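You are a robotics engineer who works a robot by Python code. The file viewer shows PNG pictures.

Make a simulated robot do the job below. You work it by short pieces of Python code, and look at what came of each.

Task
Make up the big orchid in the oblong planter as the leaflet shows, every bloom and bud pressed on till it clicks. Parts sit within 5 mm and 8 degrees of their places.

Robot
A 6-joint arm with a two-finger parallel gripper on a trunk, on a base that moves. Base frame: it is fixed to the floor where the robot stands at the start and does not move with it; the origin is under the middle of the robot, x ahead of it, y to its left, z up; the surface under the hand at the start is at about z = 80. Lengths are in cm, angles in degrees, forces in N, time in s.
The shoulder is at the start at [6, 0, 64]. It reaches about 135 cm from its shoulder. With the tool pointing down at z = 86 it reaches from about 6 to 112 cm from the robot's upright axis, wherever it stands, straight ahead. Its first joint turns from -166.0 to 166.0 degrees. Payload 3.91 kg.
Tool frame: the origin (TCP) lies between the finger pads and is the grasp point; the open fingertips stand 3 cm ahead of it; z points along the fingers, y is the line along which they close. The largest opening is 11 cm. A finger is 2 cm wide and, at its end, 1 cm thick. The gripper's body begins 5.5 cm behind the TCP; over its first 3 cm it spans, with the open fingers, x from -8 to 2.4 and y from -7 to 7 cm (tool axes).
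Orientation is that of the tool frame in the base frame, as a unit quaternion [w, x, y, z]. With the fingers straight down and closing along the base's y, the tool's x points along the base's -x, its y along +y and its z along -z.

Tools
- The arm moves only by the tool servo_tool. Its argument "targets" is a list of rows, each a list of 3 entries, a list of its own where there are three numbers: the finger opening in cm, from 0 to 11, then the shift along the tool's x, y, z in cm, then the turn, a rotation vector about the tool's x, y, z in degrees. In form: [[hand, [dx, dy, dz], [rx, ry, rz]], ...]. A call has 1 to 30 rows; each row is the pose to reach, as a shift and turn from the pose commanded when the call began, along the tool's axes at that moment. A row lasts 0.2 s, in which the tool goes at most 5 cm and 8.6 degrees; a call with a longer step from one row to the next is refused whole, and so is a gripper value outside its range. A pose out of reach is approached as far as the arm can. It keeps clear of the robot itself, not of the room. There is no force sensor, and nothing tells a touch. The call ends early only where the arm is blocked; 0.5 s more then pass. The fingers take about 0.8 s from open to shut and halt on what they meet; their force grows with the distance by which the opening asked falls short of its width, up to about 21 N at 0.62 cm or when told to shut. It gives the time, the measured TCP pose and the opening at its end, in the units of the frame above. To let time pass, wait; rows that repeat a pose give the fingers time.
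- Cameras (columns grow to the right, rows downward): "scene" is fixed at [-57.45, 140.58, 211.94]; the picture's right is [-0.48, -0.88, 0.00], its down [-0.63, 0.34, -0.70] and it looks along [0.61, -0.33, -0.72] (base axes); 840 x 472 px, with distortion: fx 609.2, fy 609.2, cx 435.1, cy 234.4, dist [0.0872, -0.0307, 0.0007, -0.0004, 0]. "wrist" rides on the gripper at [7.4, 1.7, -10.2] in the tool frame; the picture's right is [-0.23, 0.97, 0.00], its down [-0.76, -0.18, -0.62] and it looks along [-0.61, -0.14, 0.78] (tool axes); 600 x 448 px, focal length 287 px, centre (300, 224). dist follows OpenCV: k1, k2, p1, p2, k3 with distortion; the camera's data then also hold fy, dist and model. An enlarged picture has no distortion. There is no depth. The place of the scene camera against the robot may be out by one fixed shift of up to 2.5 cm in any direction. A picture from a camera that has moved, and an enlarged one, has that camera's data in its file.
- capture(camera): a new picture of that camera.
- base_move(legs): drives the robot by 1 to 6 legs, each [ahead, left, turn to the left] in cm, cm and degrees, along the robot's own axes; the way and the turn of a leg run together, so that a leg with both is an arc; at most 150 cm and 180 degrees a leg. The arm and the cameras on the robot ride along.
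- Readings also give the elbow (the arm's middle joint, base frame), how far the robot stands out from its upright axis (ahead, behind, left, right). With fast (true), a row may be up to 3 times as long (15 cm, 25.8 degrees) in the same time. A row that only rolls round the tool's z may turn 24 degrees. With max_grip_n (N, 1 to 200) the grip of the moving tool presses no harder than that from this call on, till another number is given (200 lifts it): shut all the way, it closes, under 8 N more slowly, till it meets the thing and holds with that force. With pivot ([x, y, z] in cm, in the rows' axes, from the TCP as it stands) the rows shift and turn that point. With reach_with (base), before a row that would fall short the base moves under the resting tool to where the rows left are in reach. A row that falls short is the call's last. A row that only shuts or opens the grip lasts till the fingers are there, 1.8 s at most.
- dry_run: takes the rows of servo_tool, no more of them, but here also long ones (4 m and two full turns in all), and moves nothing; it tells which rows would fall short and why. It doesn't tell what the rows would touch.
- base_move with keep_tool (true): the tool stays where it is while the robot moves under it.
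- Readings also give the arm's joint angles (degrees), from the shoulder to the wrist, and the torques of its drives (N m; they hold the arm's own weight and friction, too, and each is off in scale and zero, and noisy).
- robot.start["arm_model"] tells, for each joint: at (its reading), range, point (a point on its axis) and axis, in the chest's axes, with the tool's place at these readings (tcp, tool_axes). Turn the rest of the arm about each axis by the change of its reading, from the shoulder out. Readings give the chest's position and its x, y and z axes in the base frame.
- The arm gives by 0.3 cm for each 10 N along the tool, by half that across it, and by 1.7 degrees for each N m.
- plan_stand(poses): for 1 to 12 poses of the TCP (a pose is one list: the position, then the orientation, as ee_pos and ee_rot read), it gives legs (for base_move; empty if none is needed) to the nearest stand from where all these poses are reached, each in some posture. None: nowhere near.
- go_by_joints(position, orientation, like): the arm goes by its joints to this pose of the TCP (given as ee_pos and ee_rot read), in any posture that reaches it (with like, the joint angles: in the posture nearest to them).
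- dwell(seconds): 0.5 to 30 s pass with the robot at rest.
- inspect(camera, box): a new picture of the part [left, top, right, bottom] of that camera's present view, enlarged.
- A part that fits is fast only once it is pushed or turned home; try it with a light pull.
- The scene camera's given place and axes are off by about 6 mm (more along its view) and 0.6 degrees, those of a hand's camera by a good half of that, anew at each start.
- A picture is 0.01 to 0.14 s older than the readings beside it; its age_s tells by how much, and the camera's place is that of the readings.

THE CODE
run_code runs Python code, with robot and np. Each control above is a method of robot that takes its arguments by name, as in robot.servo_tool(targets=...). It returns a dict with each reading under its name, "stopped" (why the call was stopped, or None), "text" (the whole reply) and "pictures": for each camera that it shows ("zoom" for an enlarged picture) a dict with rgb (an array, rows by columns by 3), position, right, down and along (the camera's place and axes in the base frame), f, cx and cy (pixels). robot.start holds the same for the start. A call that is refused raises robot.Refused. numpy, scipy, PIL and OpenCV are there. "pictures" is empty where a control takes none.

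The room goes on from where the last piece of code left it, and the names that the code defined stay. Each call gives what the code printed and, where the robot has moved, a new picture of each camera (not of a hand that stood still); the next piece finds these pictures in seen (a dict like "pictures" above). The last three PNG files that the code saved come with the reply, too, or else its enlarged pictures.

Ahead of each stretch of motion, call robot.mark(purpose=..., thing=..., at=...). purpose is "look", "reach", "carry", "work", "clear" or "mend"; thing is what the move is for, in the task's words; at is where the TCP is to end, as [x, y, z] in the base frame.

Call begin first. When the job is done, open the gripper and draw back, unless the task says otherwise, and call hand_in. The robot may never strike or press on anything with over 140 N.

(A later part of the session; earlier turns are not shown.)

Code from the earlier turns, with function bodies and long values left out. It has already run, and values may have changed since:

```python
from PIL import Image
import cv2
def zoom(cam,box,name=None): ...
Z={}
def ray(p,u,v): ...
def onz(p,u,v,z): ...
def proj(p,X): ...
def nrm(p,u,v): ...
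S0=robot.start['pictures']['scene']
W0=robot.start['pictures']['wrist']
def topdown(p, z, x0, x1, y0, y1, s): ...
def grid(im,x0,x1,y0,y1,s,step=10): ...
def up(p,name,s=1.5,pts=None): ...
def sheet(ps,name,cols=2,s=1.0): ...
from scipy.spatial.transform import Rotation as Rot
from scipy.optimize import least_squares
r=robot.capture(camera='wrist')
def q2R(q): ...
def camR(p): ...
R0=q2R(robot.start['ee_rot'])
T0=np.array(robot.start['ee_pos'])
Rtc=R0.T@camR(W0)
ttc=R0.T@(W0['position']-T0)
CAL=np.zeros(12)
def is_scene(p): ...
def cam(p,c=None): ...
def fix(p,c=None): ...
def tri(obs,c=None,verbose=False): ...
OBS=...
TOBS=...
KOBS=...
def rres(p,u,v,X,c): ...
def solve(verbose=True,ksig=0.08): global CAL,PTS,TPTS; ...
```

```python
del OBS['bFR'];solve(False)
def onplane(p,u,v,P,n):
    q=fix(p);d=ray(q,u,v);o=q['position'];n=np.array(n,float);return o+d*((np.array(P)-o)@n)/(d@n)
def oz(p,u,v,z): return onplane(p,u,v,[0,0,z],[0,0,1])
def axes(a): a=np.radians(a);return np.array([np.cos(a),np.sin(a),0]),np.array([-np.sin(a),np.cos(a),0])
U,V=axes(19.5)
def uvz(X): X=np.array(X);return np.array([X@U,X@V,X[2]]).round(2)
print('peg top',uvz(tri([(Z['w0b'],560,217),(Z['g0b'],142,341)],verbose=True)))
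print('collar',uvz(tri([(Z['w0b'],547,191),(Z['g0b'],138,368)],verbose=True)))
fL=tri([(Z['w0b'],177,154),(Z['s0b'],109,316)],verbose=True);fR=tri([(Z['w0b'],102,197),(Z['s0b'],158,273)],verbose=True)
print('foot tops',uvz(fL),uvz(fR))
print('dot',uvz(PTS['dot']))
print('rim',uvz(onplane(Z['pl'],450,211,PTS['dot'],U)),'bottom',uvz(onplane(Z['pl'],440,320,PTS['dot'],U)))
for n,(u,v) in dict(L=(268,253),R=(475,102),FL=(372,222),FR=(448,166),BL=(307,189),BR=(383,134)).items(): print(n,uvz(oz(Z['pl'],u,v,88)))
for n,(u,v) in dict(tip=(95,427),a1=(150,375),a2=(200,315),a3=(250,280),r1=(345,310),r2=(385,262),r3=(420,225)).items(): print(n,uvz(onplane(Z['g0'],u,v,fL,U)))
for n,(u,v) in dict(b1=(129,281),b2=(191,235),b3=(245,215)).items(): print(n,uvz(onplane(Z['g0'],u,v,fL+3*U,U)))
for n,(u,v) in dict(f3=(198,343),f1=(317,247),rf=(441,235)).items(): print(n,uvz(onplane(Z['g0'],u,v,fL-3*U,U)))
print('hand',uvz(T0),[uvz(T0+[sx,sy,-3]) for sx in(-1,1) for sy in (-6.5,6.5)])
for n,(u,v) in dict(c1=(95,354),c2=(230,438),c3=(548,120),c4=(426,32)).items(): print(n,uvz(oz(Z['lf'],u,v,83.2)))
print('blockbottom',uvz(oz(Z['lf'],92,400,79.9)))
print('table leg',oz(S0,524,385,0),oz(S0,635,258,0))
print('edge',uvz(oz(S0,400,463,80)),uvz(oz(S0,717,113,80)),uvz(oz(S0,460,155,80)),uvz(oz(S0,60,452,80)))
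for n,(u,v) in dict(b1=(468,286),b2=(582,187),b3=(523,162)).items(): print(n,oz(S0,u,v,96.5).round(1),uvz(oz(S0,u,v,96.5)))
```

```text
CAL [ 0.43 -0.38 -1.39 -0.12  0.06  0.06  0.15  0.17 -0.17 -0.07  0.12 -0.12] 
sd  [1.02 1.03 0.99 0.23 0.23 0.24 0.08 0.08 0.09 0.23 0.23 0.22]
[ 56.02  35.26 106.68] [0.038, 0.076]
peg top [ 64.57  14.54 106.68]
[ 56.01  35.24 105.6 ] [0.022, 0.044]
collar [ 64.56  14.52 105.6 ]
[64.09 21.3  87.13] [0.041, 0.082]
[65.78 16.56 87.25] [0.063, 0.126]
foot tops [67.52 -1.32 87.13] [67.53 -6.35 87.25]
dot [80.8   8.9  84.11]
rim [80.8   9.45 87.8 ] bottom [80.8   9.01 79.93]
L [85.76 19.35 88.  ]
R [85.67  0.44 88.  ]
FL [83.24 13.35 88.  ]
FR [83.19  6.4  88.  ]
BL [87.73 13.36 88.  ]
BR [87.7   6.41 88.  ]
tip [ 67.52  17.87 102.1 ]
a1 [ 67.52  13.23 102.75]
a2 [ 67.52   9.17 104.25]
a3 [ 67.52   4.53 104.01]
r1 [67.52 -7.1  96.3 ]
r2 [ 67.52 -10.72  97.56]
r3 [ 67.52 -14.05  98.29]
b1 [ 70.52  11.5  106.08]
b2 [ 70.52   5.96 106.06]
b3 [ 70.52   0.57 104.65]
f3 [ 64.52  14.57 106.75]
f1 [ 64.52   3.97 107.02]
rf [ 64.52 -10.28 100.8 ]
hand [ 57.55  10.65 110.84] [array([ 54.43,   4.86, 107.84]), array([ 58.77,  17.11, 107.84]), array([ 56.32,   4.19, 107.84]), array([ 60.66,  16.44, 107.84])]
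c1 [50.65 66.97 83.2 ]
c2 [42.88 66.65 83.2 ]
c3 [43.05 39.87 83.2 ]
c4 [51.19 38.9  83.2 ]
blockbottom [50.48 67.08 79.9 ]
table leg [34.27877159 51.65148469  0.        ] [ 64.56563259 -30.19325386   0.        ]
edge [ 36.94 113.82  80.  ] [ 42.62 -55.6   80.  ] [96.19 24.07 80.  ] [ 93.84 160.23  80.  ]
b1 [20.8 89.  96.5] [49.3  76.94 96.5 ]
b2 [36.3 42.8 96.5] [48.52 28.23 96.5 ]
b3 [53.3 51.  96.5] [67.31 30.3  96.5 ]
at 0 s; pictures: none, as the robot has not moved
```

```python
robot.mark(purpose='reach',thing='big leaf',at=[28.6,70.3,110.8])
r=robot.base_move(legs=[[-4.5,26.6,19.5]])
print(r['text']);print(r['pictures'].keys())
LAST=r
```

```text
t: 2.2
ee_pos: [29.03, 70.0, 110.81]
ee_rot: [-0.001, -0.171, 0.985, -0.002]
finger_gap: 11.0
joint angles: [-33.3, -5.6, 0.0, 91.9, -0.1, 93.7, 33.3]
joint torques: [-0.01, -21.11, -0.96, -21.98, 0.01, -0.38, -0.11]
elbow: [-3.97, 26.45, 123.41]
robot x, y, heading: [-8.83, 25.27, 19.4]
stands out: [63.0, 30.5, 36.3, 30.5]
chest position: [-3.05, 27.4, 63.94]
chest axes: [[0.9423, 0.3347, -0.0023], [-0.3347, 0.9423, -0.001], [0.0018, 0.0017, 1.0]]
dict_keys([])
at 2 s; pictures: scene, wrist
```

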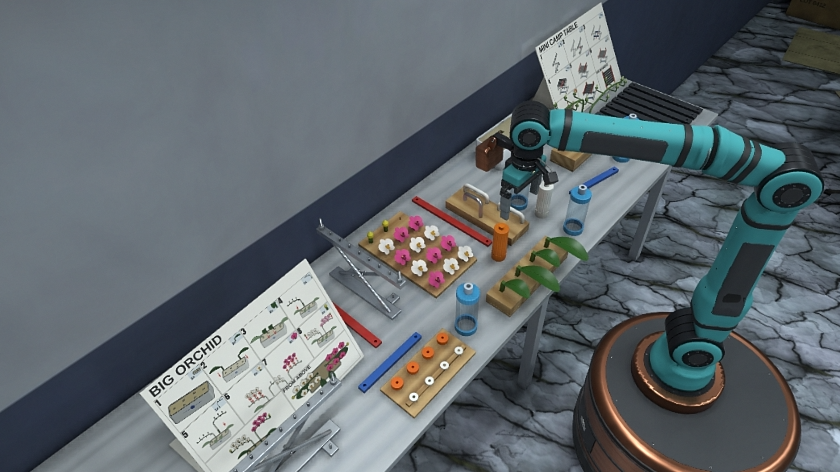

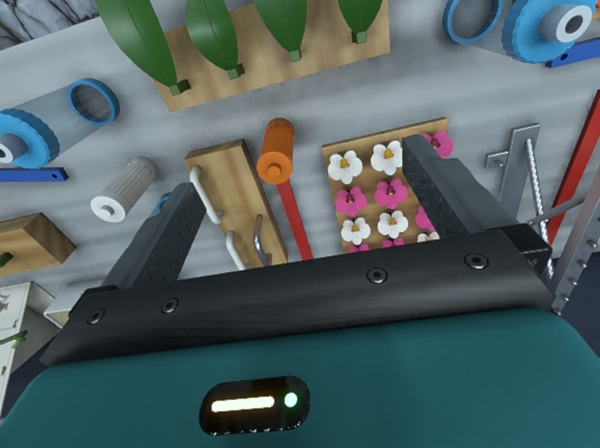

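```python
def pose_of(p):  # tool pose from a wrist picture's data
    R=camR(p)@Rtc.T;return np.array(p['position'])-R@ttc,R
T1=np.array(r['ee_pos']);R1=q2R(r['ee_rot'])
W1=seen['wrist'];print(pose_of(W1),T1,R1, R1.T@camR(W1), R1.T@(W1['position']-T1))
Z['w1a']=zoom('wrist',[140,20,270,117]);Z['w1b']=zoom('wrist',[265,0,395,97]);
sheet([Z['w1a'],Z['w1b']],'a.png')
Z['w1c']=zoom('wrist',[315,135,415,210]);Z['w1d']=zoom('wrist',[325,185,425,260]);sheet([Z['w1c'],Z['w1d']],'b.png')
Z['g1']=zoom('scene',[455,135,595,225],'c.png')
```

```text
(array([ 29.11398986,  69.86569899, 110.90980389]), array([[-9.41829427e-01, -3.36091214e-01,  1.64111149e-04],
       [-3.36090939e-01,  9.41827764e-01, -1.82866983e-03],
       [ 4.60035426e-04, -1.77745133e-03, -9.99998315e-01]])) [ 29.03  70.   110.81] [[-0.94148505 -0.3370523  -0.00128668]
 [-0.3370443   0.94147904 -0.00428427]
 [ 0.0026554  -0.0035999  -0.99998999]] [[-0.22810409 -0.75969408 -0.60896095]
 [ 0.97363626 -0.17860928 -0.14188431]
 [-0.0009774  -0.62527085  0.78040721]] [  7.36714015   1.62370375 -10.35638606]
at 2 s; pictures: a.png, b.png, c.png
```

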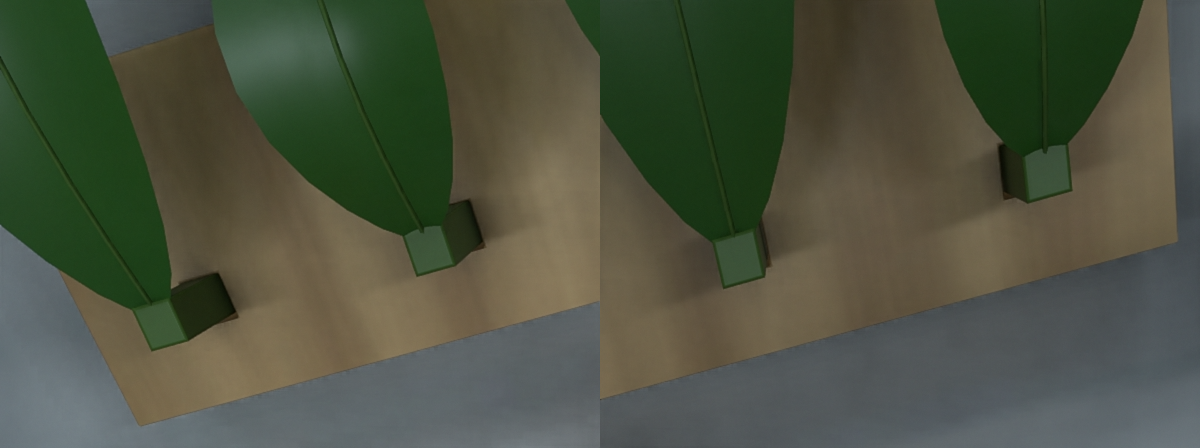

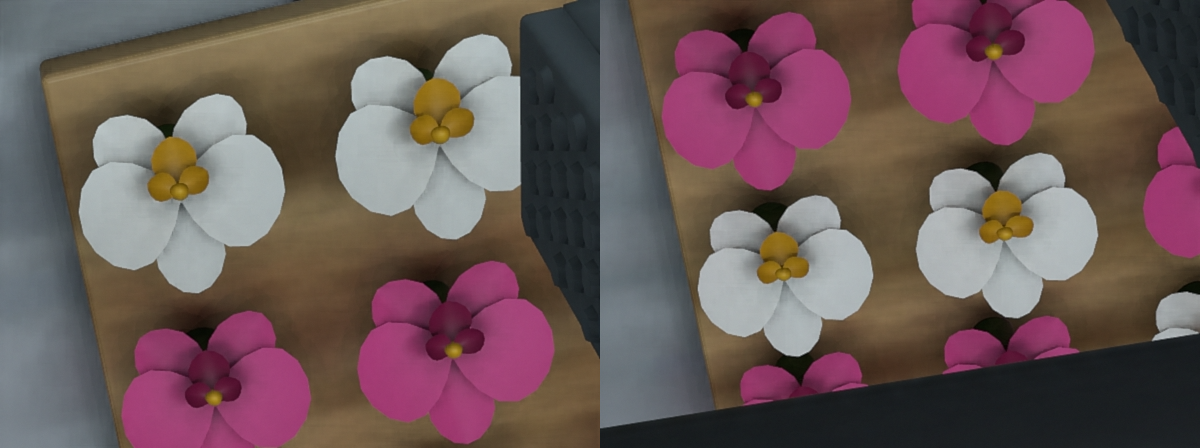

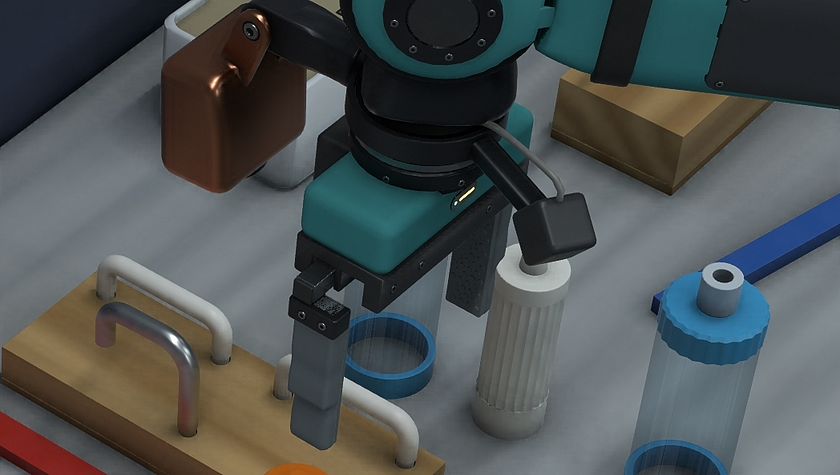

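```python
Z['sb1']=zoom('scene',[445,241,489,266],'a.png')
Z['wb1']=zoom('wrist',[320,146,372,186],'b.png')
Z['lf1']=zoom('scene',[480,230,620,309],'c.png')
```

```text
at 2 s; pictures: a.png, b.png, c.png
```

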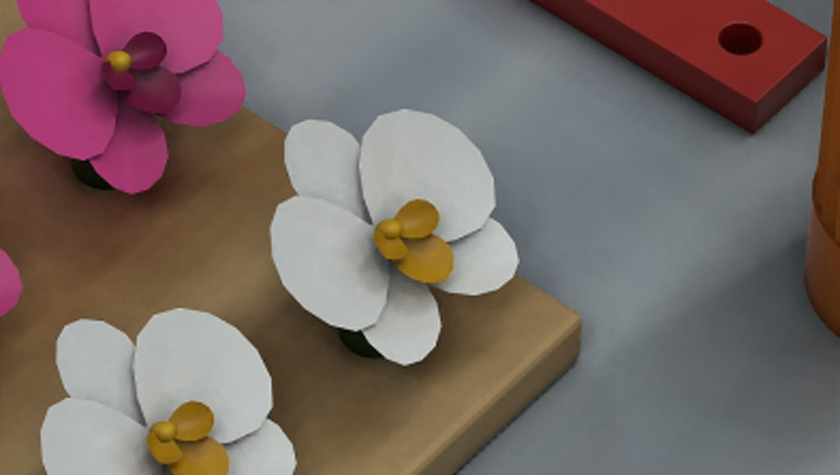

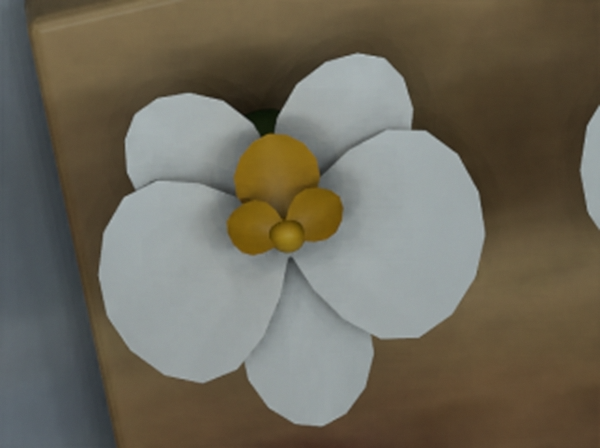

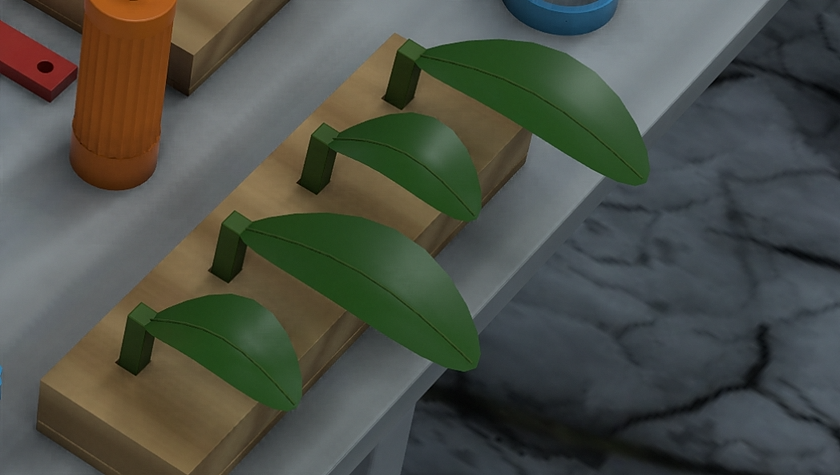

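```python
OBS.update({
'lf1':[(Z['w1a'],161,324),(Z['lf1'],411,48)],
'lf2':[(Z['w1a'],429,250),(Z['lf1'],325,132)],
'lf3':[(Z['w1b'],139,259),(Z['lf1'],236.5,220)],
'lf4':[(Z['w1b'],448,173),(Z['lf1'],143,312)],
'lbRR':[(Z['w1a'],139,426),(Z['lf1'],395,33)],
'lbRL':[(Z['w1b'],578,241),(Z['lf1'],41,381)],
'c11':[(Z['wb1'],287,236),(Z['sb1'],391,229)],
'c21':[(Z['w1c'],214,398),(Z['sb1'],119,61)],
'c12':[(Z['w1c'],440,134.5),(Z['sb1'],164,431)],
'c22':[(Z['w1c'],454,350),(Z['bl'],439,264)],
'c31':[(Z['w1d'],183,272),(Z['bl'],427,146)],
'c32':[(Z['w1d'],405,233),(Z['bl'],352,209)],
})
TOBS['scr1']+=[(Z['g1'],393,288,T1,R1)];TOBS['scr2']+=[(Z['g1'],420,265,T1,R1)];TOBS['led']+=[(Z['g1'],455,205,T1,R1)]
KOBS+=[(Z['g1'],480,319,T1+R1@[1,-5.5,3]),(Z['g1'],446,298,T1+R1@[-1,-5.5,3])]
solve()
for n in ['lf1','lf2','lf3','lf4','lbRR','lbRL','c11','c12','c21','c22','c31','c32']: print(n,uvz(PTS[n]))
for n,a,b in [('dorsal',(318,426),(296,124)),('petalR',(99,275),(450,123)),('petalL',(484,231),(305,313)),('sepR',(139,110),(518,258)),('sepL',(388,63),(419,362)),('petRback',(203,382),(376,117)),('petLback',(421,338),(277,207)),('petRfront',(155,181),(495,207)),('petLfront',(391,130),(358,331)),('lip',(275,134),(447,276)),('tray',(33,27),(579,318))]:
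    print(n,(uvz(tri([(Z['wb1'],*a),(Z['sb1'],*b)],verbose=True))-uvz(PTS['c11'])).round(2))
```

```text
CAL [-0.16 -0.29 -1.15 -0.03 -0.08  0.27  0.1   0.18 -0.16 -0.11  0.32 -0.12] 
sd  [0.51 0.23 0.82 0.19 0.18 0.13 0.07 0.07 0.08 0.21 0.18 0.15]
barR [51.11 15.02 80.73] [0.0, 0.0]
barRf [50.29 13.84 80.89] [0.02, 0.02]
barRr [52.28 13.96 80.71] [0.04, 0.05]
bFL [57.49 26.64 84.48] [0.02, 0.02]
bRL [65.92 29.73 84.31] [0.01, 0.01]
bRR [72.9  11.14 84.4 ] [0.05, 0.05]
bFLb [57.61 26.59 79.61] [0.01, 0.02]
dot [73.25 35.47 84.16] [0.02, 0.02]
lineR [75.18 29.84 84.12] [0.06, 0.05]
lineL [71.31 41.15 84.08] [0.03, 0.03]
spR [55.91  7.62 96.22] [0.01, 0.01]
spM [53.27 51.04 96.33] [0.0, 0.0]
sl1 [54.2  -9.31 80.66] [0.01, 0.01]
sl3 [ 57.14 -17.16  80.68] [0.02, 0.02]
sl5 [ 60.12 -24.97  80.69] [0.01, 0.01]
lf1 [31.7  56.17 86.63] [0.03, 0.03]
lf2 [29.29 62.72 86.55] [0.03, 0.03]
lf3 [26.76 69.31 86.6 ] [0.03, 0.03]
lf4 [24.29 75.91 86.62] [0.01, 0.01]
lbRR [35.66 53.69 82.81] [0.01, 0.01]
lbRL [25.56 80.18 83.  ] [0.03, 0.04]
c11 [40.36 78.01 83.55] [0.01, 0.01]
c21 [46.21 80.23 83.57] [0.01, 0.01]
c12 [38.16 83.86 83.56] [0.0, 0.0]
c22 [44.04 86.14 83.46] [0.03, 0.03]
c31 [52.15 82.49 83.38] [0.0, 0.0]
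c32 [49.89 88.36 83.44] [0.04, 0.04]
scr1 [ 2.21  4.52 -6.3 ] [0.03, 0.02, 0.04]
scr2 [ 2.18  2.46 -6.27] [0.03, 0.01, 0.03]
led [ 2.41  0.61 -8.69] [0.02, 0.02, 0.01]
[[-0.04, -0.12], [-0.03, 0.05], [-0.03, -0.09], [0.03, -0.02], [-0.04, -0.05], [-0.04, -0.17], [0.0, -0.04], [-0.02, 0.07]]
lf1 [48.63 42.37 86.63]
lf2 [48.55 49.35 86.55]
lf3 [48.36 56.4  86.6 ]
lf4 [48.24 63.45 86.62]
lbRR [51.53 38.71 82.81]
lbRL [50.86 67.05 83.  ]
c11 [64.09 60.06 83.55]
c12 [63.97 66.32 83.56]
c21 [70.34 60.2  83.57]
c22 [70.27 66.5  83.46]
c31 [76.7  60.35 83.38]
c32 [76.53 66.64 83.44]
[42.48 78.76 84.67] [0.007, 0.015]
dorsal [2.25 0.   1.12]
[41.45 75.78 83.59] [0.236, 0.471]
petalR [ 0.28 -2.47  0.04]
[39.74 80.42 83.67] [0.196, 0.392]
petalL [0.21 2.49 0.12]
[39.3  75.94 82.65] [0.025, 0.051]
sepR [-1.69 -1.59 -0.9 ]
[38.07 78.89 82.91] [0.076, 0.152]
sepL [-1.87  1.59 -0.64]
[42.26 77.22 84.24] [0.003, 0.006]
petRback [ 1.52 -1.38  0.69]
[41.21 79.88 84.32] [0.016, 0.033]
petLback [1.42 1.48 0.77]
[39.8  76.16 83.62] [0.026, 0.053]
petRfront [-1.15 -1.55  0.07]
[39.22 79.27 82.58] [0.026, 0.051]
petLfront [-0.66  1.57 -0.97]
[39.09 77.61 83.33] [0.001, 0.002]
lip [-1.34  0.05 -0.22]
[39.24 74.66 80.5 ] [0.007, 0.014]
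tray [-2.18 -2.78 -3.05]
at 2 s; pictures: none, as the robot has not moved
```

```python
def tritool(obs):
    A=np.zeros((3,3));b=np.zeros(3);L=[]
    for p,u,v,T,R in obs:
        q=fix(p);d=R.T@ray(q,u,v);o=R.T@(q['position']-T);M=np.eye(3)-np.outer(d,d);A+=M;b+=M@o;L.append((M,o))
    X=np.linalg.solve(A,b);return X.round(2),[round(float(np.linalg.norm(M@(X-o))),2) for M,o in L]
print('copper',tritool([(Z['g0'],238,136,T0,R0),(Z['g1'],217,191,T1,R1)]),tritool([(Z['g0'],196,113,T0,R0),(Z['g1'],165,168,T1,R1)]))
print('copper screw', tritool([(Z['g0'],257,18,T0,R0),(Z['g1'],233,68,T1,R1)]))
print('cam',tritool([(Z['g0'],545,207,T0,R0),(Z['g1'],595,243,T1,R1)]),tritool([(Z['g0'],480,208,T0,R0),(Z['g1'],533,264,T1,R1)]))
print('orange',uvz(tri([(W1,275,170),(Z['bl'],796,112)],verbose=True)))
def box_pts(c,yaw,a,z0,z1,b=None):
    u,v=axes(yaw);b=b or a
    return [np.array([c[0],c[1],z])+su*a/2*u+sv*b/2*v for z in(z0,z1) for su,sv in((-1,-1),(-1,1),(1,1),(1,-1))]
def draw(p,segs,s=1.0,col=(255,0,0),gain=1.0,im=None):
    q=fix(p)
    if im is None: im=cv2.resize(np.clip(p['rgb']*float(gain),0,255).astype(np.uint8),None,fx=s,fy=s,interpolation=cv2.INTER_CUBIC)
    for a,b in segs:
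        A=(proj(q,a)+.5)*s-.5;B=(proj(q,b)+.5)*s-.5
        cv2.line(im,tuple(int(x) for x in A*16),tuple(int(x) for x in B*16),col,1,cv2.LINE_AA,4)
    return im
def box_segs(P): return [(P[i],P[(i+1)%4]) for i in range(4)]+[(P[4+i],P[4+(i+1)%4]) for i in range(4)]+[(P[i],P[i+4]) for i in range(4)]
segs=sum([box_segs(box_pts(PTS[n],20.5,1.1,83,86.6)) for n in['lf1','lf2','lf3','lf4']],[])
p=zoom('scene',[490,258,560,298]);Image.fromarray(draw(p,segs,1.4,gain=1.6)).save('a.png')
sheet([draw(Z['w1a'],segs,1,gain=1.6),draw(Z['w1b'],segs,1,gain=1.6)],'b.png')
```

```text
copper (array([-9.11,  2.33, -4.22]), [0.03, 0.03]) (array([-12.17,   2.41,  -3.91]), [0.03, 0.03])
copper screw (array([ -9.33,   1.88, -10.57]), [0.37, 0.37])
cam (array([  9.23,   0.5 , -10.16]), [0.18, 0.18]) (array([  8.07,   3.31, -10.26]), [0.09, 0.09])
[37.62 68.23 91.86] [0.049, 0.098]
orange [58.24 51.76 91.86]
at 2 s; pictures: a.png, b.png
```

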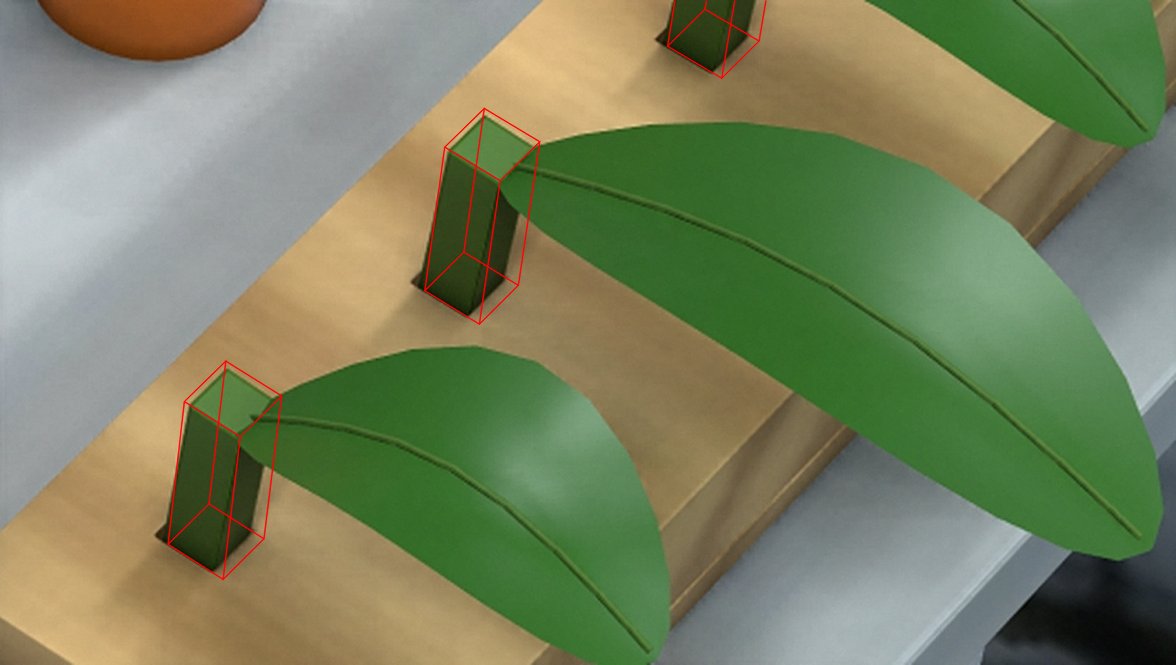

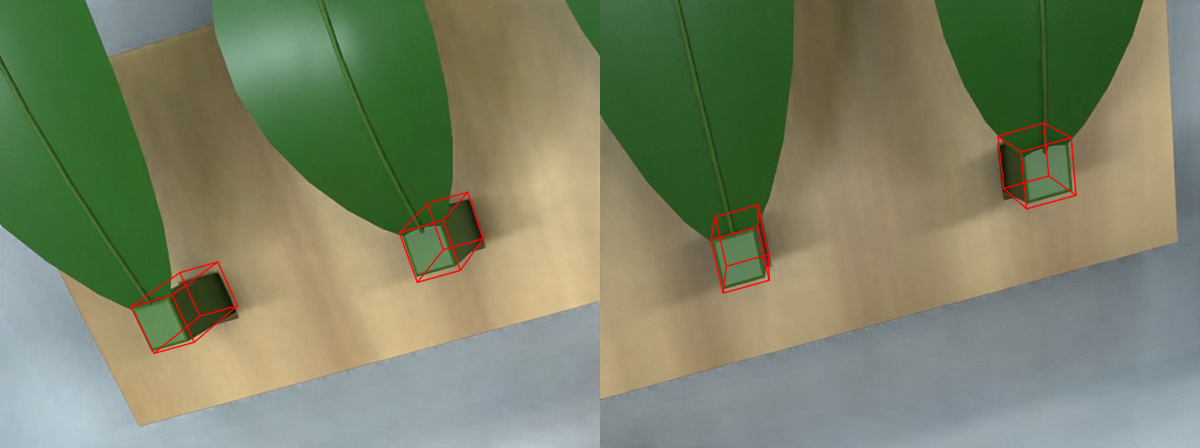

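```python
def toolray(p,u,v,T,R,ys):
    q=fix(p);d=R.T@ray(q,u,v);o=R.T@(q['position']-T)
    return [(o+d*(y-o[1])/d[1]).round(1).tolist() for y in ys]
for n,a,b in [('near bottom',(238,137),(217,192)),('back bottom',(195,115),(163,168)),('far bottom front',(335,95),(303,135)),('screw',None,(251,31)),('arm root',None,(352,65))]:
    print(n)
    if a: print(toolray(Z['g0'],*a,T0,R0,[-4,-2,0,2,3,4,5]))
    print(toolray(Z['g1'],*b,T1,R1,[-4,-2,0,2,3,4,5]))
p=zoom('scene',[470,125,560,190]);up(p,'a.png',1.3)
p=Z['g0'];up(p,'b.png',1.3)
```

```text
near bottom
[[-15.9, -4.0, 1.4], [-13.7, -2.0, -0.4], [-11.6, -0.0, -2.2], [-9.4, 2.0, -3.9], [-8.3, 3.0, -4.8], [-7.3, 4.0, -5.7], [-6.2, 5.0, -6.6]]
[[-13.7, -4.0, 2.4], [-12.3, -2.0, 0.4], [-10.8, 0.0, -1.7], [-9.4, 2.0, -3.8], [-8.7, 3.0, -4.8], [-7.9, 4.0, -5.8], [-7.2, 5.0, -6.9]]
back bottom
[[-19.4, -4.0, 1.9], [-17.1, -2.0, 0.2], [-14.9, 0.0, -1.6], [-12.7, 2.0, -3.4], [-11.6, 3.0, -4.3], [-10.5, 4.0, -5.1], [-9.4, 5.0, -6.0]]
[[-17.1, -4.0, 2.8], [-15.6, -2.0, 0.7], [-14.1, 0.0, -1.4], [-12.6, 2.0, -3.5], [-11.8, 3.0, -4.5], [-11.1, 4.0, -5.5], [-10.3, 5.0, -6.6]]
far bottom front
[[-9.7, -4.0, -4.3], [-7.6, -2.0, -6.0], [-5.6, 0.0, -7.6], [-3.5, 2.0, -9.3], [-2.5, 3.0, -10.1], [-1.5, 4.0, -11.0], [-0.5, 5.0, -11.8]]
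[[-9.0, -4.0, -3.7], [-7.6, -2.0, -5.6], [-6.3, 0.0, -7.6], [-4.9, 2.0, -9.5], [-4.2, 3.0, -10.5], [-3.5, 4.0, -11.5], [-2.9, 5.0, -12.5]]
screw
[[-12.4, -4.0, -8.1], [-11.0, -2.0, -9.9], [-9.6, 0.0, -11.8], [-8.1, 2.0, -13.6], [-7.4, 3.0, -14.6], [-6.7, 4.0, -15.5], [-6.0, 5.0, -16.4]]
arm root
[[-6.6, -4.0, -9.0], [-5.3, -2.0, -10.9], [-4.0, 0.0, -12.7], [-2.7, 2.0, -14.5], [-2.1, 3.0, -15.5], [-1.4, 4.0, -16.4], [-0.8, 5.0, -17.3]]
at 2 s; pictures: a.png, b.png
```

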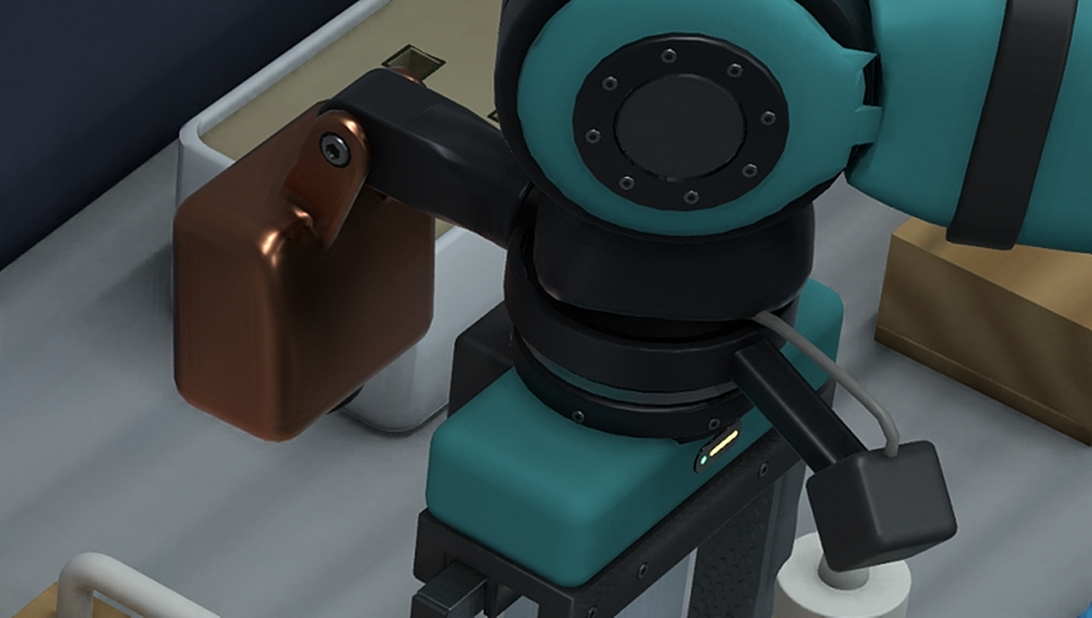

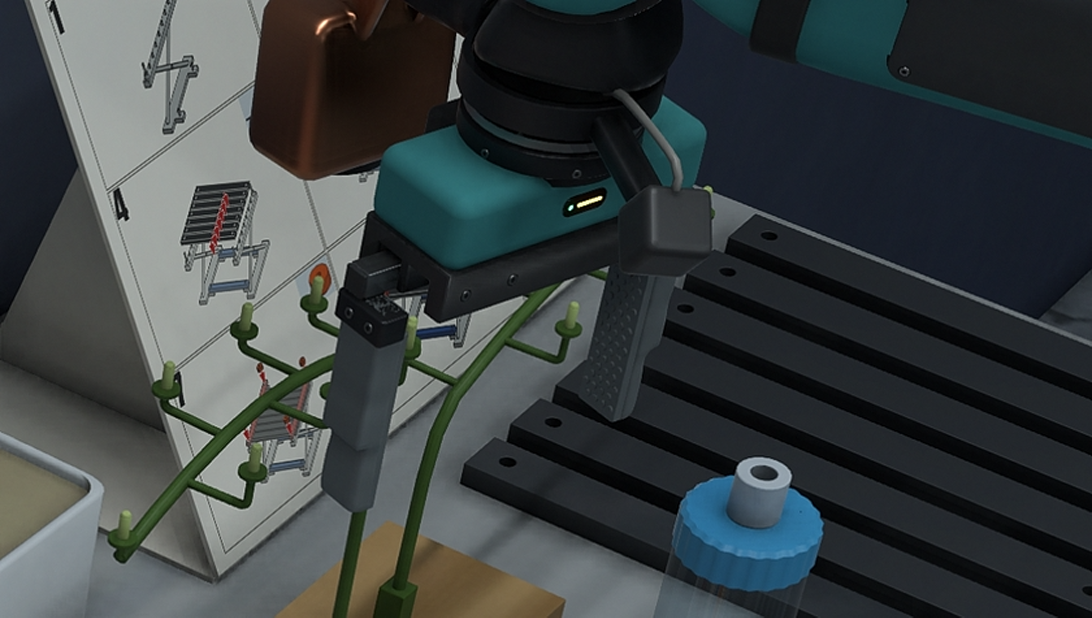

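```python
RD=np.diag([-1.,1,-1])
def RT(yaw,tilt=0,roll=0): # tilt>0: hand leans toward its camera side
    return Rot.from_euler('z',yaw,degrees=True).as_matrix()@RD@Rot.from_euler('y',-tilt,degrees=True).as_matrix()@Rot.from_euler('x',roll,degrees=True).as_matrix()
def P(u,v,z): return u*U+v*V+np.array([0,0,z])
ZU=np.array([0,0,1.])
Tc,Rc=pose_of(W1)
CMD=dict(T=(T1+Tc)/2,R=Rot.from_matrix(np.stack([R1,Rc])).mean().as_matrix(),g=11.0)
LOG=[]
def rv(Ra,Rb): return np.degrees(Rot.from_matrix(Ra.T@Rb).as_rotvec())
def plan(wps,vmax=4.6,wmax=8.0,acc=2.0):
    # wps: dicts T,R,g,b(blend cm),v(cm per row on the way to it)
    N=[dict(CMD)]
    for w in wps:
        n=dict(T=N[-1]['T'],R=N[-1]['R'],g=N[-1]['g'],b=0,v=vmax);n.update(w);n['T']=np.array(n['T'],float);N.append(n)
    def at(s):
        i=min(int(s),len(N)-2);f=s-i;a,b=N[i],N[i+1]
        return a['T']+(b['T']-a['T'])*f, a['R']@Rot.from_rotvec(np.radians(rv(a['R'],b['R']))*f).as_matrix(), a['g']+(b['g']-a['g'])*f, b['v']
    L=[max(np.linalg.norm(N[i+1]['T']-N[i]['T']),1e-6) for i in range(len(N)-1)]
    D=[]
    for s in np.linspace(0,len(N)-1,200*(len(N)-1)+1):
        T,R,g,v=at(s);k=int(round(s))
        if 0<k<len(N)-1 and N[k]['b']>0:
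            fa=min(N[k]['b']/L[k-1],.5);fb=min(N[k]['b']/L[k],.5)
            if k-fa<s<k+fb:
                t=(s-k+fa)/fa/2 if s<k else .5+(s-k)/fb/2
                A=at(k-fa);B=at(k+fb)
                T=(1-t)**2*A[0]+2*t*(1-t)*N[k]['T']+t*t*B[0]
                R=N[k]['R']@Rot.from_rotvec(np.radians((1-t)**2*rv(N[k]['R'],A[1])+t*t*rv(N[k]['R'],B[1]))).as_matrix()
        D.append((T,R,g,v))
    ds=np.array([max(np.linalg.norm(D[i+1][0]-D[i][0]),np.linalg.norm(rv(D[i][1],D[i+1][1]))*vmax/wmax,1e-7) for i in range(len(D)-1)])
    v=np.array([d[3] for d in D],float);v[0]=v[-1]=0.3
    for i in range(1,len(v)): v[i]=min(v[i],np.sqrt(v[i-1]**2+2*acc*ds[i-1]))
    for i in range(len(v)-2,-1,-1): v[i]=min(v[i],np.sqrt(v[i+1]**2+2*acc*ds[i]))
    t=np.concatenate([[0],np.cumsum(ds/((v[1:]+v[:-1])/2))]);n=max(1,int(np.ceil(t[-1]-1e-6)))
    out=[]
    for k in range(1,n+1):
        x=np.interp(t[-1]*k/n,t,np.arange(len(t)));i=min(int(x),len(D)-2);f=x-i
        out.append((D[i][0]+(D[i+1][0]-D[i][0])*f,D[i][1]@Rot.from_rotvec(np.radians(rv(D[i][1],D[i+1][1]))*f).as_matrix(),D[i+1][2]))
    out[-1]=(N[-1]['T'],N[-1]['R'],N[-1]['g'])
    return out
def rows_of(ps): return [[float(np.clip(g,0,11)),(CMD['R'].T@(T-CMD['T'])).tolist(),rv(CMD['R'],R).tolist()] for T,R,g in ps]
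def send(ps,quiet=False,**kw):
    global LAST,MT,MR,WP
    for i in range(0,len(ps),30):
        c=ps[i:i+30];r=robot.servo_tool(targets=rows_of(c),**kw);LAST=r
        CMD.update(T=c[-1][0],R=c[-1][1],g=c[-1][2])
        if r['stopped']: print('STOPPED',r['stopped'],r['text']);break
    WP=r['pictures'].get('wrist') or robot.capture(camera='wrist')['pictures']['wrist']
    MT=np.array(r['ee_pos']);MR=q2R(r['ee_rot']);Tc,Rc=pose_of(WP)
    LOG.append((dict(CMD),{k:v for k,v in r.items() if k!='pictures'},Tc,Rc))
    if not quiet: print('t',r['t'],'rows',len(ps),'cmd',uvz(CMD['T']),'ee-cmd',uvz(MT-CMD['T']),rv(CMD['R'],MR).round(2),'cam-cmd',uvz(Tc-CMD['T']),rv(CMD['R'],Rc).round(2),'gap',r['finger_gap'],'\n  J',r['joint angles'],'tq',r['joint torques'])
    return r
def go(wps,**kw):
    pk={k:kw.pop(k) for k in('vmax','wmax','acc') if k in kw}
    return send(plan(wps,**pk),**kw)
def grip(g,n=1,**kw): return send([(CMD['T'],CMD['R'],g)]*n,**kw)
def mark(p,t,at): robot.mark(purpose=p,thing=t,at=[round(float(x),1) for x in at])
YL=20.5
Rl=RT(YL,2)
def leaf_grasp(top): return top+Rl@np.array([-0.4,0,1.8-3])
G=leaf_grasp(PTS['lf3']);print(uvz(G))
mark('reach','big leaf',G)
r=go([dict(T=G+3.3*ZU,R=Rl,g=3.0)])
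print(r['pictures'].keys())
```

```text
[48.72 56.4  87.82]
t 5.0 rows 7 cmd [48.72 56.4  91.12] ee-cmd [-0.18 -0.11  0.22] [0.24 0.06 0.46] cam-cmd [-0.06 -0.22  0.09] [0.17 0.01 0.41] gap 3.0 
  J [-35.3, -7.2, 0.0, 113.9, -1.4, 71.5, 35.1] tq [0.69, -18.38, -0.36, -20.73, -0.03, -0.54, -0.16]
dict_keys([])
at 5 s; pictures: scene, wrist
```

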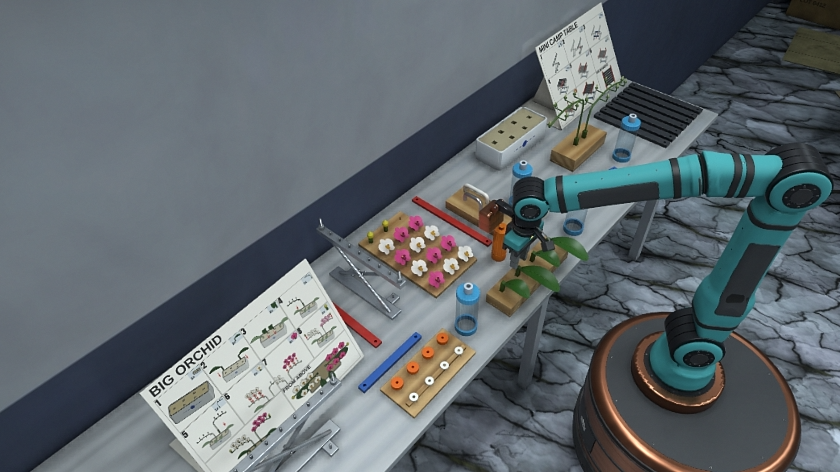

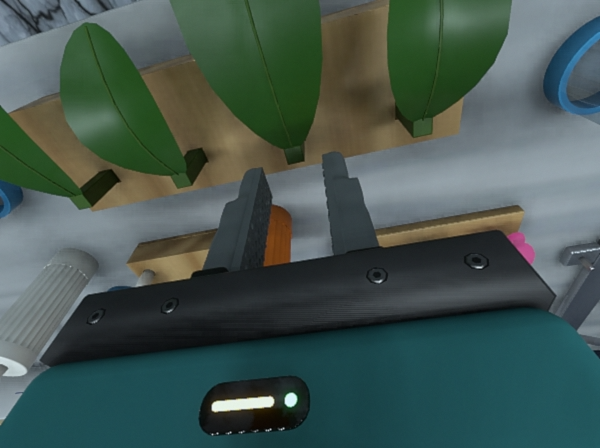

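```python
T2=(MT+pose_of(WP)[0])/2;R2=Rot.from_matrix(np.stack([MR,pose_of(WP)[1]])).mean().as_matrix()
print(WP['position'],seen['wrist']['position'])
Z['w2a']=zoom('wrist',[230,110,360,207]);Z['w2b']=zoom('wrist',[60,130,220,230]);Z['w2c']=zoom('wrist',[380,70,480,145]);Z['w2d']=zoom('wrist',[460,185,560,260])
sheet([Z['w2a'],Z['w2b'],Z['w2c'],Z['w2d']],'a.png')
Z['g2']=zoom('scene',[455,195,595,295],'b.png')
Z['st1']=zoom('scene',[530,72,650,151]);up(Z['st1'],'c.png',1.4)
```

```text
[ 19.23  68.26 101.21] [ 19.23  68.26 101.21]
at 5 s; pictures: a.png, b.png, c.png
```

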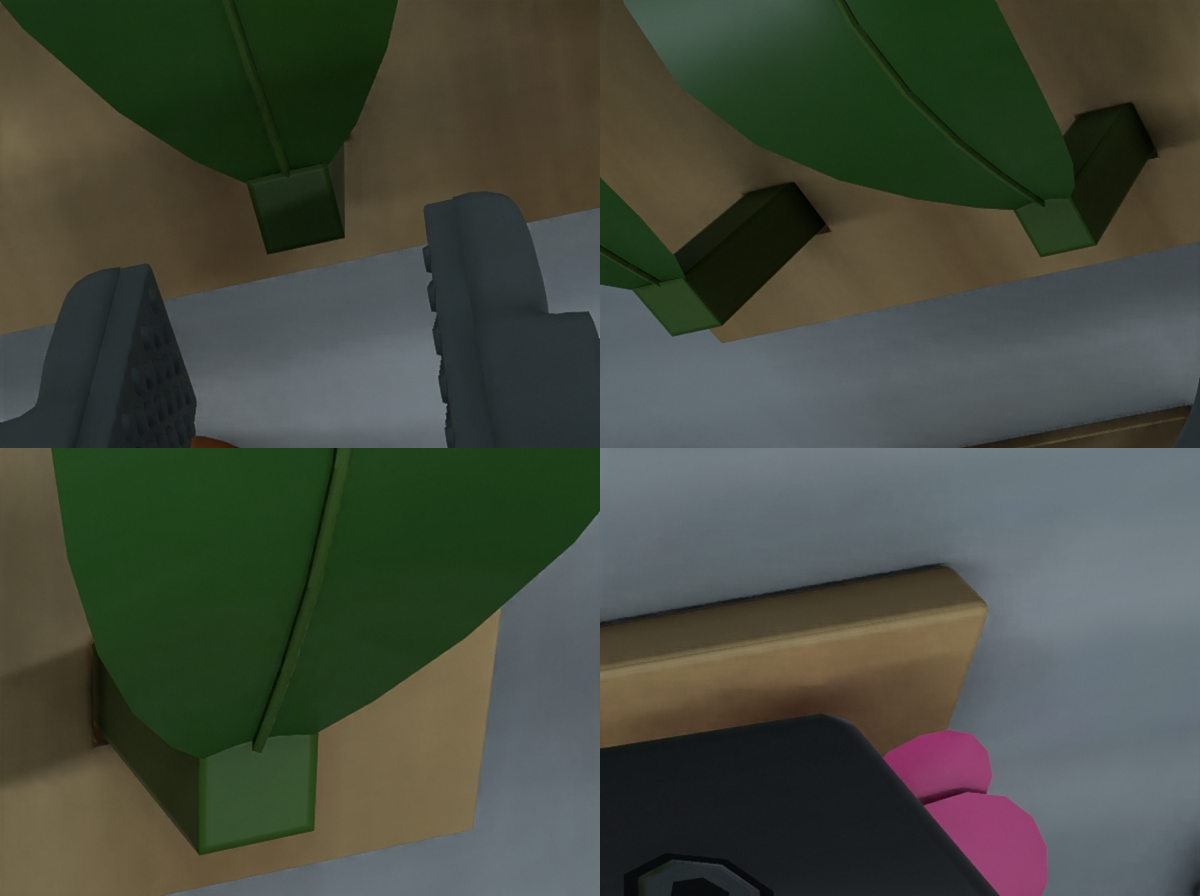

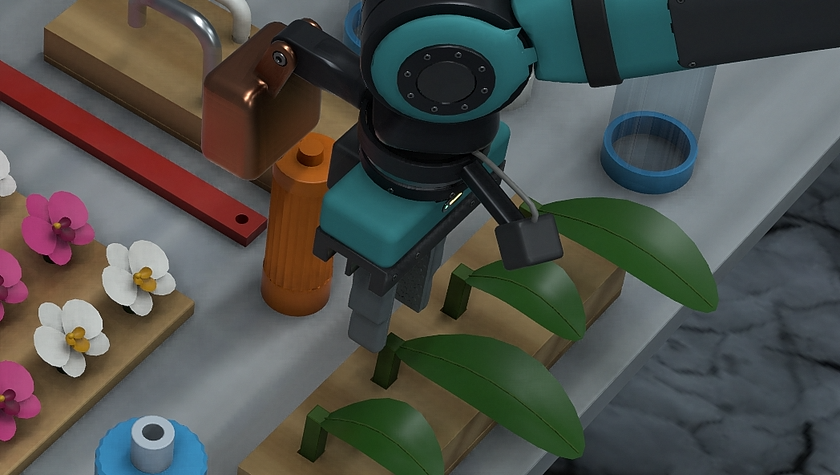

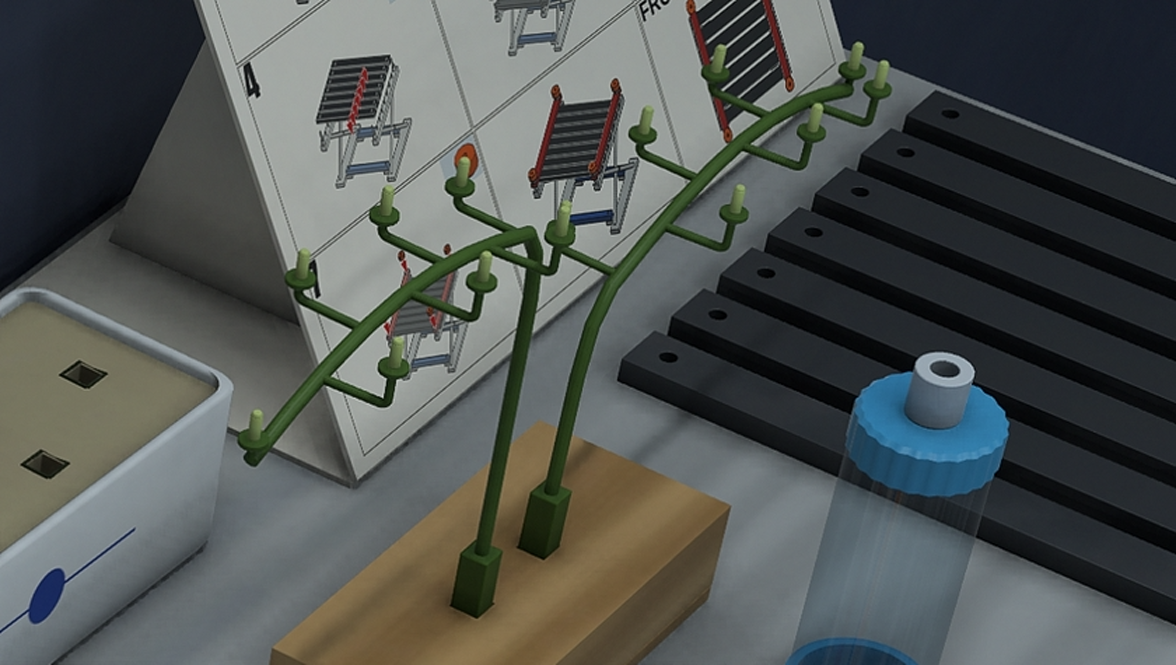

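```python
ttc=np.array([7.37,1.7,-10.24])
VIEW={}
def key(p): return tuple(np.round(p['position'],2))
def addview(wp,Tm,Rm):
    Tc,Rc=pose_of(wp);k=key(wp)
    VIEW[k]=dict(T=(Tc+Tm)/2,R=Rot.from_matrix(np.stack([Rc,Rm])).mean().as_matrix(),d=np.zeros(6));return k
k0=addview(W0,T0,R0);k1=addview(W1,T1,R1);k2=addview(WP,MT,MR)
def vpose(k):
    w=VIEW[k];return w['T']+w['d'][:3],w['R']@Rot.from_rotvec(np.radians(w['d'][3:])).as_matrix()
def cam(p,c=None):
    c=CAL if c is None else c
    if is_scene(p): return np.array(p['position'],float)+c[0:3],camR(p)@Rot.from_rotvec(np.radians(c[3:6])).as_matrix()
    T,R=vpose(key(p));return T+R@(ttc+c[6:9]),R@Rtc@Rot.from_rotvec(np.radians(c[9:12])).as_matrix()
def kof(T): return min(VIEW,key=lambda k:np.linalg.norm(VIEW[k]['T']-T))
TOBS={n:[(o[0],o[1],o[2],kof(o[3])) for o in L] for n,L in TOBS.items()}
# pad tip corners: picture,u,v,view,(sx,sy),gap
KOBS=[(Z['w0e'],174,48,k0,1,5.5),(Z['w0e'],174,134,k0,-1,5.5),(Z['w0f'],362,33,k0,1,-5.5),(Z['w0f'],403,112,k0,-1,-5.5),
(Z['g0b'],534,316,k0,1,-5.5),(Z['g0b'],496,290,k0,-1,-5.5),(Z['g1'],480,319,k1,1,-5.5),(Z['g1'],446,298,k1,-1,-5.5),
(Z['w2a'],424,206,k2,1,1.5),(Z['w2a'],149,264,k2,1,-1.5),(Z['w2a'],196,403,k2,-1,-1.5),(Z['g2'],418,311,k2,1,-1.5)]
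FP=np.array([0.95,0.0,3.0])
def nxy(p,u,v):
    if 'dist' in p:
        K=np.array([[p['f'],0,p['cx']],[0,p['f'],p['cy']],[0,0,1]]);return cv2.undistortPoints(np.array([[[u,v]]],float),K,np.array(p['dist']))[0,0]
    return np.array([(u-p['cx'])/p['f'],(v-p['cy'])/p['f']])
EXTRA=[]
def solve(verbose=True,show=None):
    global CAL,PTS,TPTS,FP
    names=list(OBS);tn=list(TOBS)
    ks=sorted({key(o[0]) for L in OBS.values() for o in L if not is_scene(o[0])}|{o[3] for L in TOBS.values() for o in L}|{o[3] for o in KOBS})
    X0=[PTS[n] if n in PTS else tri(OBS[n]) for n in names];Y0=[TPTS.get(n,np.zeros(3)) for n in tn]
    pre=lambda o:('s' if is_scene(o[0]) else key(o[0]),nxy(*o[:3]))
    A={n:[pre(o) for o in OBS[n]] for n in names};B={n:[pre(o)+(o[3],) for o in TOBS[n]] for n in tn};C=[pre(o)+o[3:] for o in KOBS]
    i1=15+6*len(ks);i2=i1+3*len(names);RS=camR(S0);rep={}
    def f(x):
        c=x[:12];fp=x[12:15];r=[c[:3]/1.5,c[3:6]/0.4,c[6:9]/0.2,c[9:12]/0.25,(fp-[0.97,0,3.0])/[.05,.05,.04]]
        cams={'s':(S0['position']+c[:3],RS@Rot.from_rotvec(np.radians(c[3:6])).as_matrix())};tp={};Rw=Rtc@Rot.from_rotvec(np.radians(c[9:12])).as_matrix()
        for i,k in enumerate(ks):
            d=x[15+6*i:21+6*i];r+=[d[:3]/0.06,d[3:]/0.1];T=VIEW[k]['T']+d[:3];R=VIEW[k]['R']@Rot.from_rotvec(np.radians(d[3:])).as_matrix()
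            tp[k]=(T,R);cams[k]=(T+R@(ttc+c[6:9]),R@Rw)
        def e(ck,xy,X):
            o,R=cams[ck];q=R.T@(X-o);return q[:2]-xy*q[2],(0.05 if ck=='s' else 0.012+0.0008*abs(q[2]))
        W={n:x[i1+3*i:i1+3*i+3] for i,n in enumerate(names)}
        for n in names:
            E=[e(ck,xy,W[n]) for ck,xy in A[n]];r+=[a/s for a,s in E];rep[n]=E
        for i,n in enumerate(tn):
            E=[e(ck,xy,tp[k][0]+tp[k][1]@x[i2+3*i:i2+3*i+3]) for ck,xy,k in B[n]];r+=[a/s for a,s in E];rep[n]=E
        E=[e(ck,xy,tp[k][0]+tp[k][1]@[sx*fp[0],y+np.sign(y)*fp[1],fp[2]]) for ck,xy,k,sx,y in C];r+=[a/(s+.015) for a,s in E];rep['K']=E
        for fn in EXTRA: r.append(np.atleast_1d(fn(W)))
        return np.concatenate(r)
    s=least_squares(f,np.concatenate([CAL,FP]+[VIEW[k]['d'] for k in ks]+X0+Y0),loss='soft_l1',f_scale=2,max_nfev=25);f(s.x)
    CAL=s.x[:12];FP=s.x[12:15];PTS.update({n:s.x[i1+3*i:i1+3*i+3] for i,n in enumerate(names)});TPTS={n:s.x[i2+3*i:i2+3*i+3] for i,n in enumerate(tn)}
    for i,k in enumerate(ks): VIEW[k]['d']=s.x[15+6*i:21+6*i]
    sd=np.sqrt(np.diag(np.linalg.inv(s.jac.T@s.jac)))
    print('CAL',CAL.round(2),'FP',FP.round(2),'\nsd ',sd[:15].round(2))
    if verbose:
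        for k in ks: print('view',VIEW[k]['d'].round(2))
        for n in (show or names): print(n,uvz(PTS[n]),[round(float(np.linalg.norm(a)),2) for a,_ in rep[n]])
        for n in tn: print(n,TPTS[n].round(2),[round(float(np.linalg.norm(a)),2) for a,_ in rep[n]])
        print([a.round(2).tolist() for a,_ in rep['K']])
def ctr(*q): # centre of a quad by its diagonals
    a,b,c,d=[np.array([*x,1.]) for x in q];m=np.cross(np.cross(a,c),np.cross(b,d));return m[0]/m[2],m[1]/m[2]
OBS['lf3'].append((Z['w2a'],*ctr((247,181),(329,165),(344,237),(268,254))))
OBS['lf2'].append((Z['w2b'],*ctr((414,210),(474,196),(497,244),(441,257))))
OBS['lf1'].append((Z['w2b'],*ctr((33,290),(87,276),(122,324),(72,336))))
OBS['lf4'].append((Z['w2c'],*ctr((200,310),(319,285),(314,381),(199,407))))
OBS['lbRR'].append((Z['w2b'],123,343));OBS['lbRL'].append((Z['w2c'],473,381))
TOBS['scr1'].append((Z['g2'],393,275,k2));TOBS['scr2'].append((Z['g2'],419,251,k2));TOBS['led'].append((Z['g2'],447,207,k2))
OBS['bFR']=[(Z['st1'],730/1.4,507/1.4),(W0,198,186)];del OBS['bFR']
EXTRA=[lambda W:[(W['sl1'][2]-W['sl5'][2])/.05,(W['lineL'][2]-W['lineR'][2])/.03,(W['lf1'][2]-W['lf3'][2])/.03,(W['c11'][2]-W['c31'][2])/.04,(W['c12'][2]-W['c32'][2])/.04,(W['bFL'][2]-W['bRR'][2])/.05,(W['bFL'][2]-W['bRL'][2])/.05,(W['spR'][2]-W['spM'][2])/.04]]
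solve()
```

```text
CAL [ 0.05 -0.51 -1.66  0.04 -0.04  0.17  0.05  0.23 -0.34 -0.16  0.23 -0.23] FP [0.95 0.07 3.01] 
sd  [0.38 0.3  0.46 0.13 0.14 0.09 0.05 0.04 0.08 0.15 0.14 0.11 0.02 0.02
 0.04]
view [-0.01  0.06  0.03 -0.03  0.07 -0.09]
view [ 0.02 -0.05 -0.04  0.06 -0.07  0.01]
view [-0.01 -0.01  0.01 -0.03 -0.02  0.04]
barR [53.11 -2.81 81.02] [0.0, 0.01]
barRf [51.94 -3.65 81.18] [0.01, 0.02]
barRr [53.85 -4.18 81.  ] [0.03, 0.05]
bFL [62.99  5.95 84.64] [0.02, 0.05]
bRL [71.88  6.12 84.62] [0.02, 0.03]
bRR [ 72.32 -13.74  84.64] [0.05, 0.04]
bFLb [63.06  5.89 79.87] [0.02, 0.02]
dot [80.71  9.04 84.38] [0.01, 0.01]
lineR [80.68  3.09 84.32] [0.04, 0.05]
lineL [80.76 15.03 84.31] [0.02, 0.02]
spR [ 55.15 -11.29  96.49] [0.01, 0.02]
spM [67.11 30.34 96.49] [0.01, 0.02]
sl1 [ 47.92 -26.59  81.08] [0.01, 0.02]
sl3 [ 48.07 -34.96  81.08] [0.01, 0.01]
sl5 [ 48.27 -43.31  81.09] [0.01, 0.01]
lf1 [48.5  42.4  86.86] [0.01, 0.04, 0.01]
lf2 [48.4  49.38 86.85] [0.01, 0.02, 0.0]
lf3 [48.2  56.38 86.86] [0.01, 0.03, 0.01]
lf4 [48.09 63.37 86.86] [0.02, 0.01, 0.01]
lbRR [51.35 38.88 83.3 ] [0.01, 0.05, 0.01]
lbRL [50.71 66.95 83.32] [0.01, 0.09, 0.03]
c11 [63.88 60.01 83.75] [0.03, 0.04]
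c21 [70.06 60.17 83.85] [0.0, 0.0]
c12 [63.74 66.23 83.75] [0.02, 0.03]
c22 [69.98 66.43 83.7 ] [0.01, 0.01]
c31 [76.32 60.35 83.73] [0.04, 0.03]
c32 [76.17 66.58 83.74] [0.03, 0.04]
scr1 [ 2.31  4.57 -6.35] [0.01, 0.02, 0.04, 0.08]
scr2 [ 2.33  2.5  -6.37] [0.01, 0.03, 0.04, 0.15]
led [ 2.53  0.67 -8.77] [0.0, 0.03, 0.03, 0.04]
[[-0.0, -0.02], [0.01, 0.04], [-0.01, -0.01], [-0.01, -0.03], [-0.08, -0.04], [-0.01, -0.1], [-0.08, -0.12], [-0.02, 0.03], [-0.02, -0.0], [0.01, -0.01], [0.01, -0.03], [0.05, 0.02]]
at 5 s; pictures: none, as the robot has not moved
```

```python
def anchor(w=0.7):
    k=key(WP)
    if k not in VIEW: addview(WP,MT,MR)
    T,R=vpose(k);CMD['T']=CMD['T']+w*(T-CMD['T']);CMD['R']=CMD['R']@Rot.from_rotvec(np.radians(w*rv(CMD['R'],R))).as_matrix()
_send=send
def send(ps,**kw):
    global K
    r=_send(ps,**kw);K=key(WP)
    if K not in VIEW: addview(WP,MT,MR)
    return r
anchor(0.8)
G=leaf_grasp(PTS['lf3'])
mark('reach','big leaf',G)
ps=plan([dict(T=G,R=Rl,g=2.2,v=1.6)]);ps+=[(G,Rl,0)]
r=send(ps)
Z['w3a']=zoom('wrist',[235,130,365,227],'a.png')
Z['g3']=zoom('scene',[490,245,560,295],'b.png')
```

```text
t 6.5 rows 4 cmd [48.56 56.38 88.08] ee-cmd [-0.07 -0.13  0.12] [ 0.07 -0.32  0.1 ] cam-cmd [-0.14 -0.08  0.05] [-0.19 -0.31 -0.02] gap 1.39 
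  J [-35.3, -6.6, 0.0, 116.9, -1.4, 67.7, 34.9] tq [0.59, -18.91, -0.6, -20.54, -0.04, -0.66, -0.02]
at 7 s; pictures: scene, wrist, a.png, b.png
```

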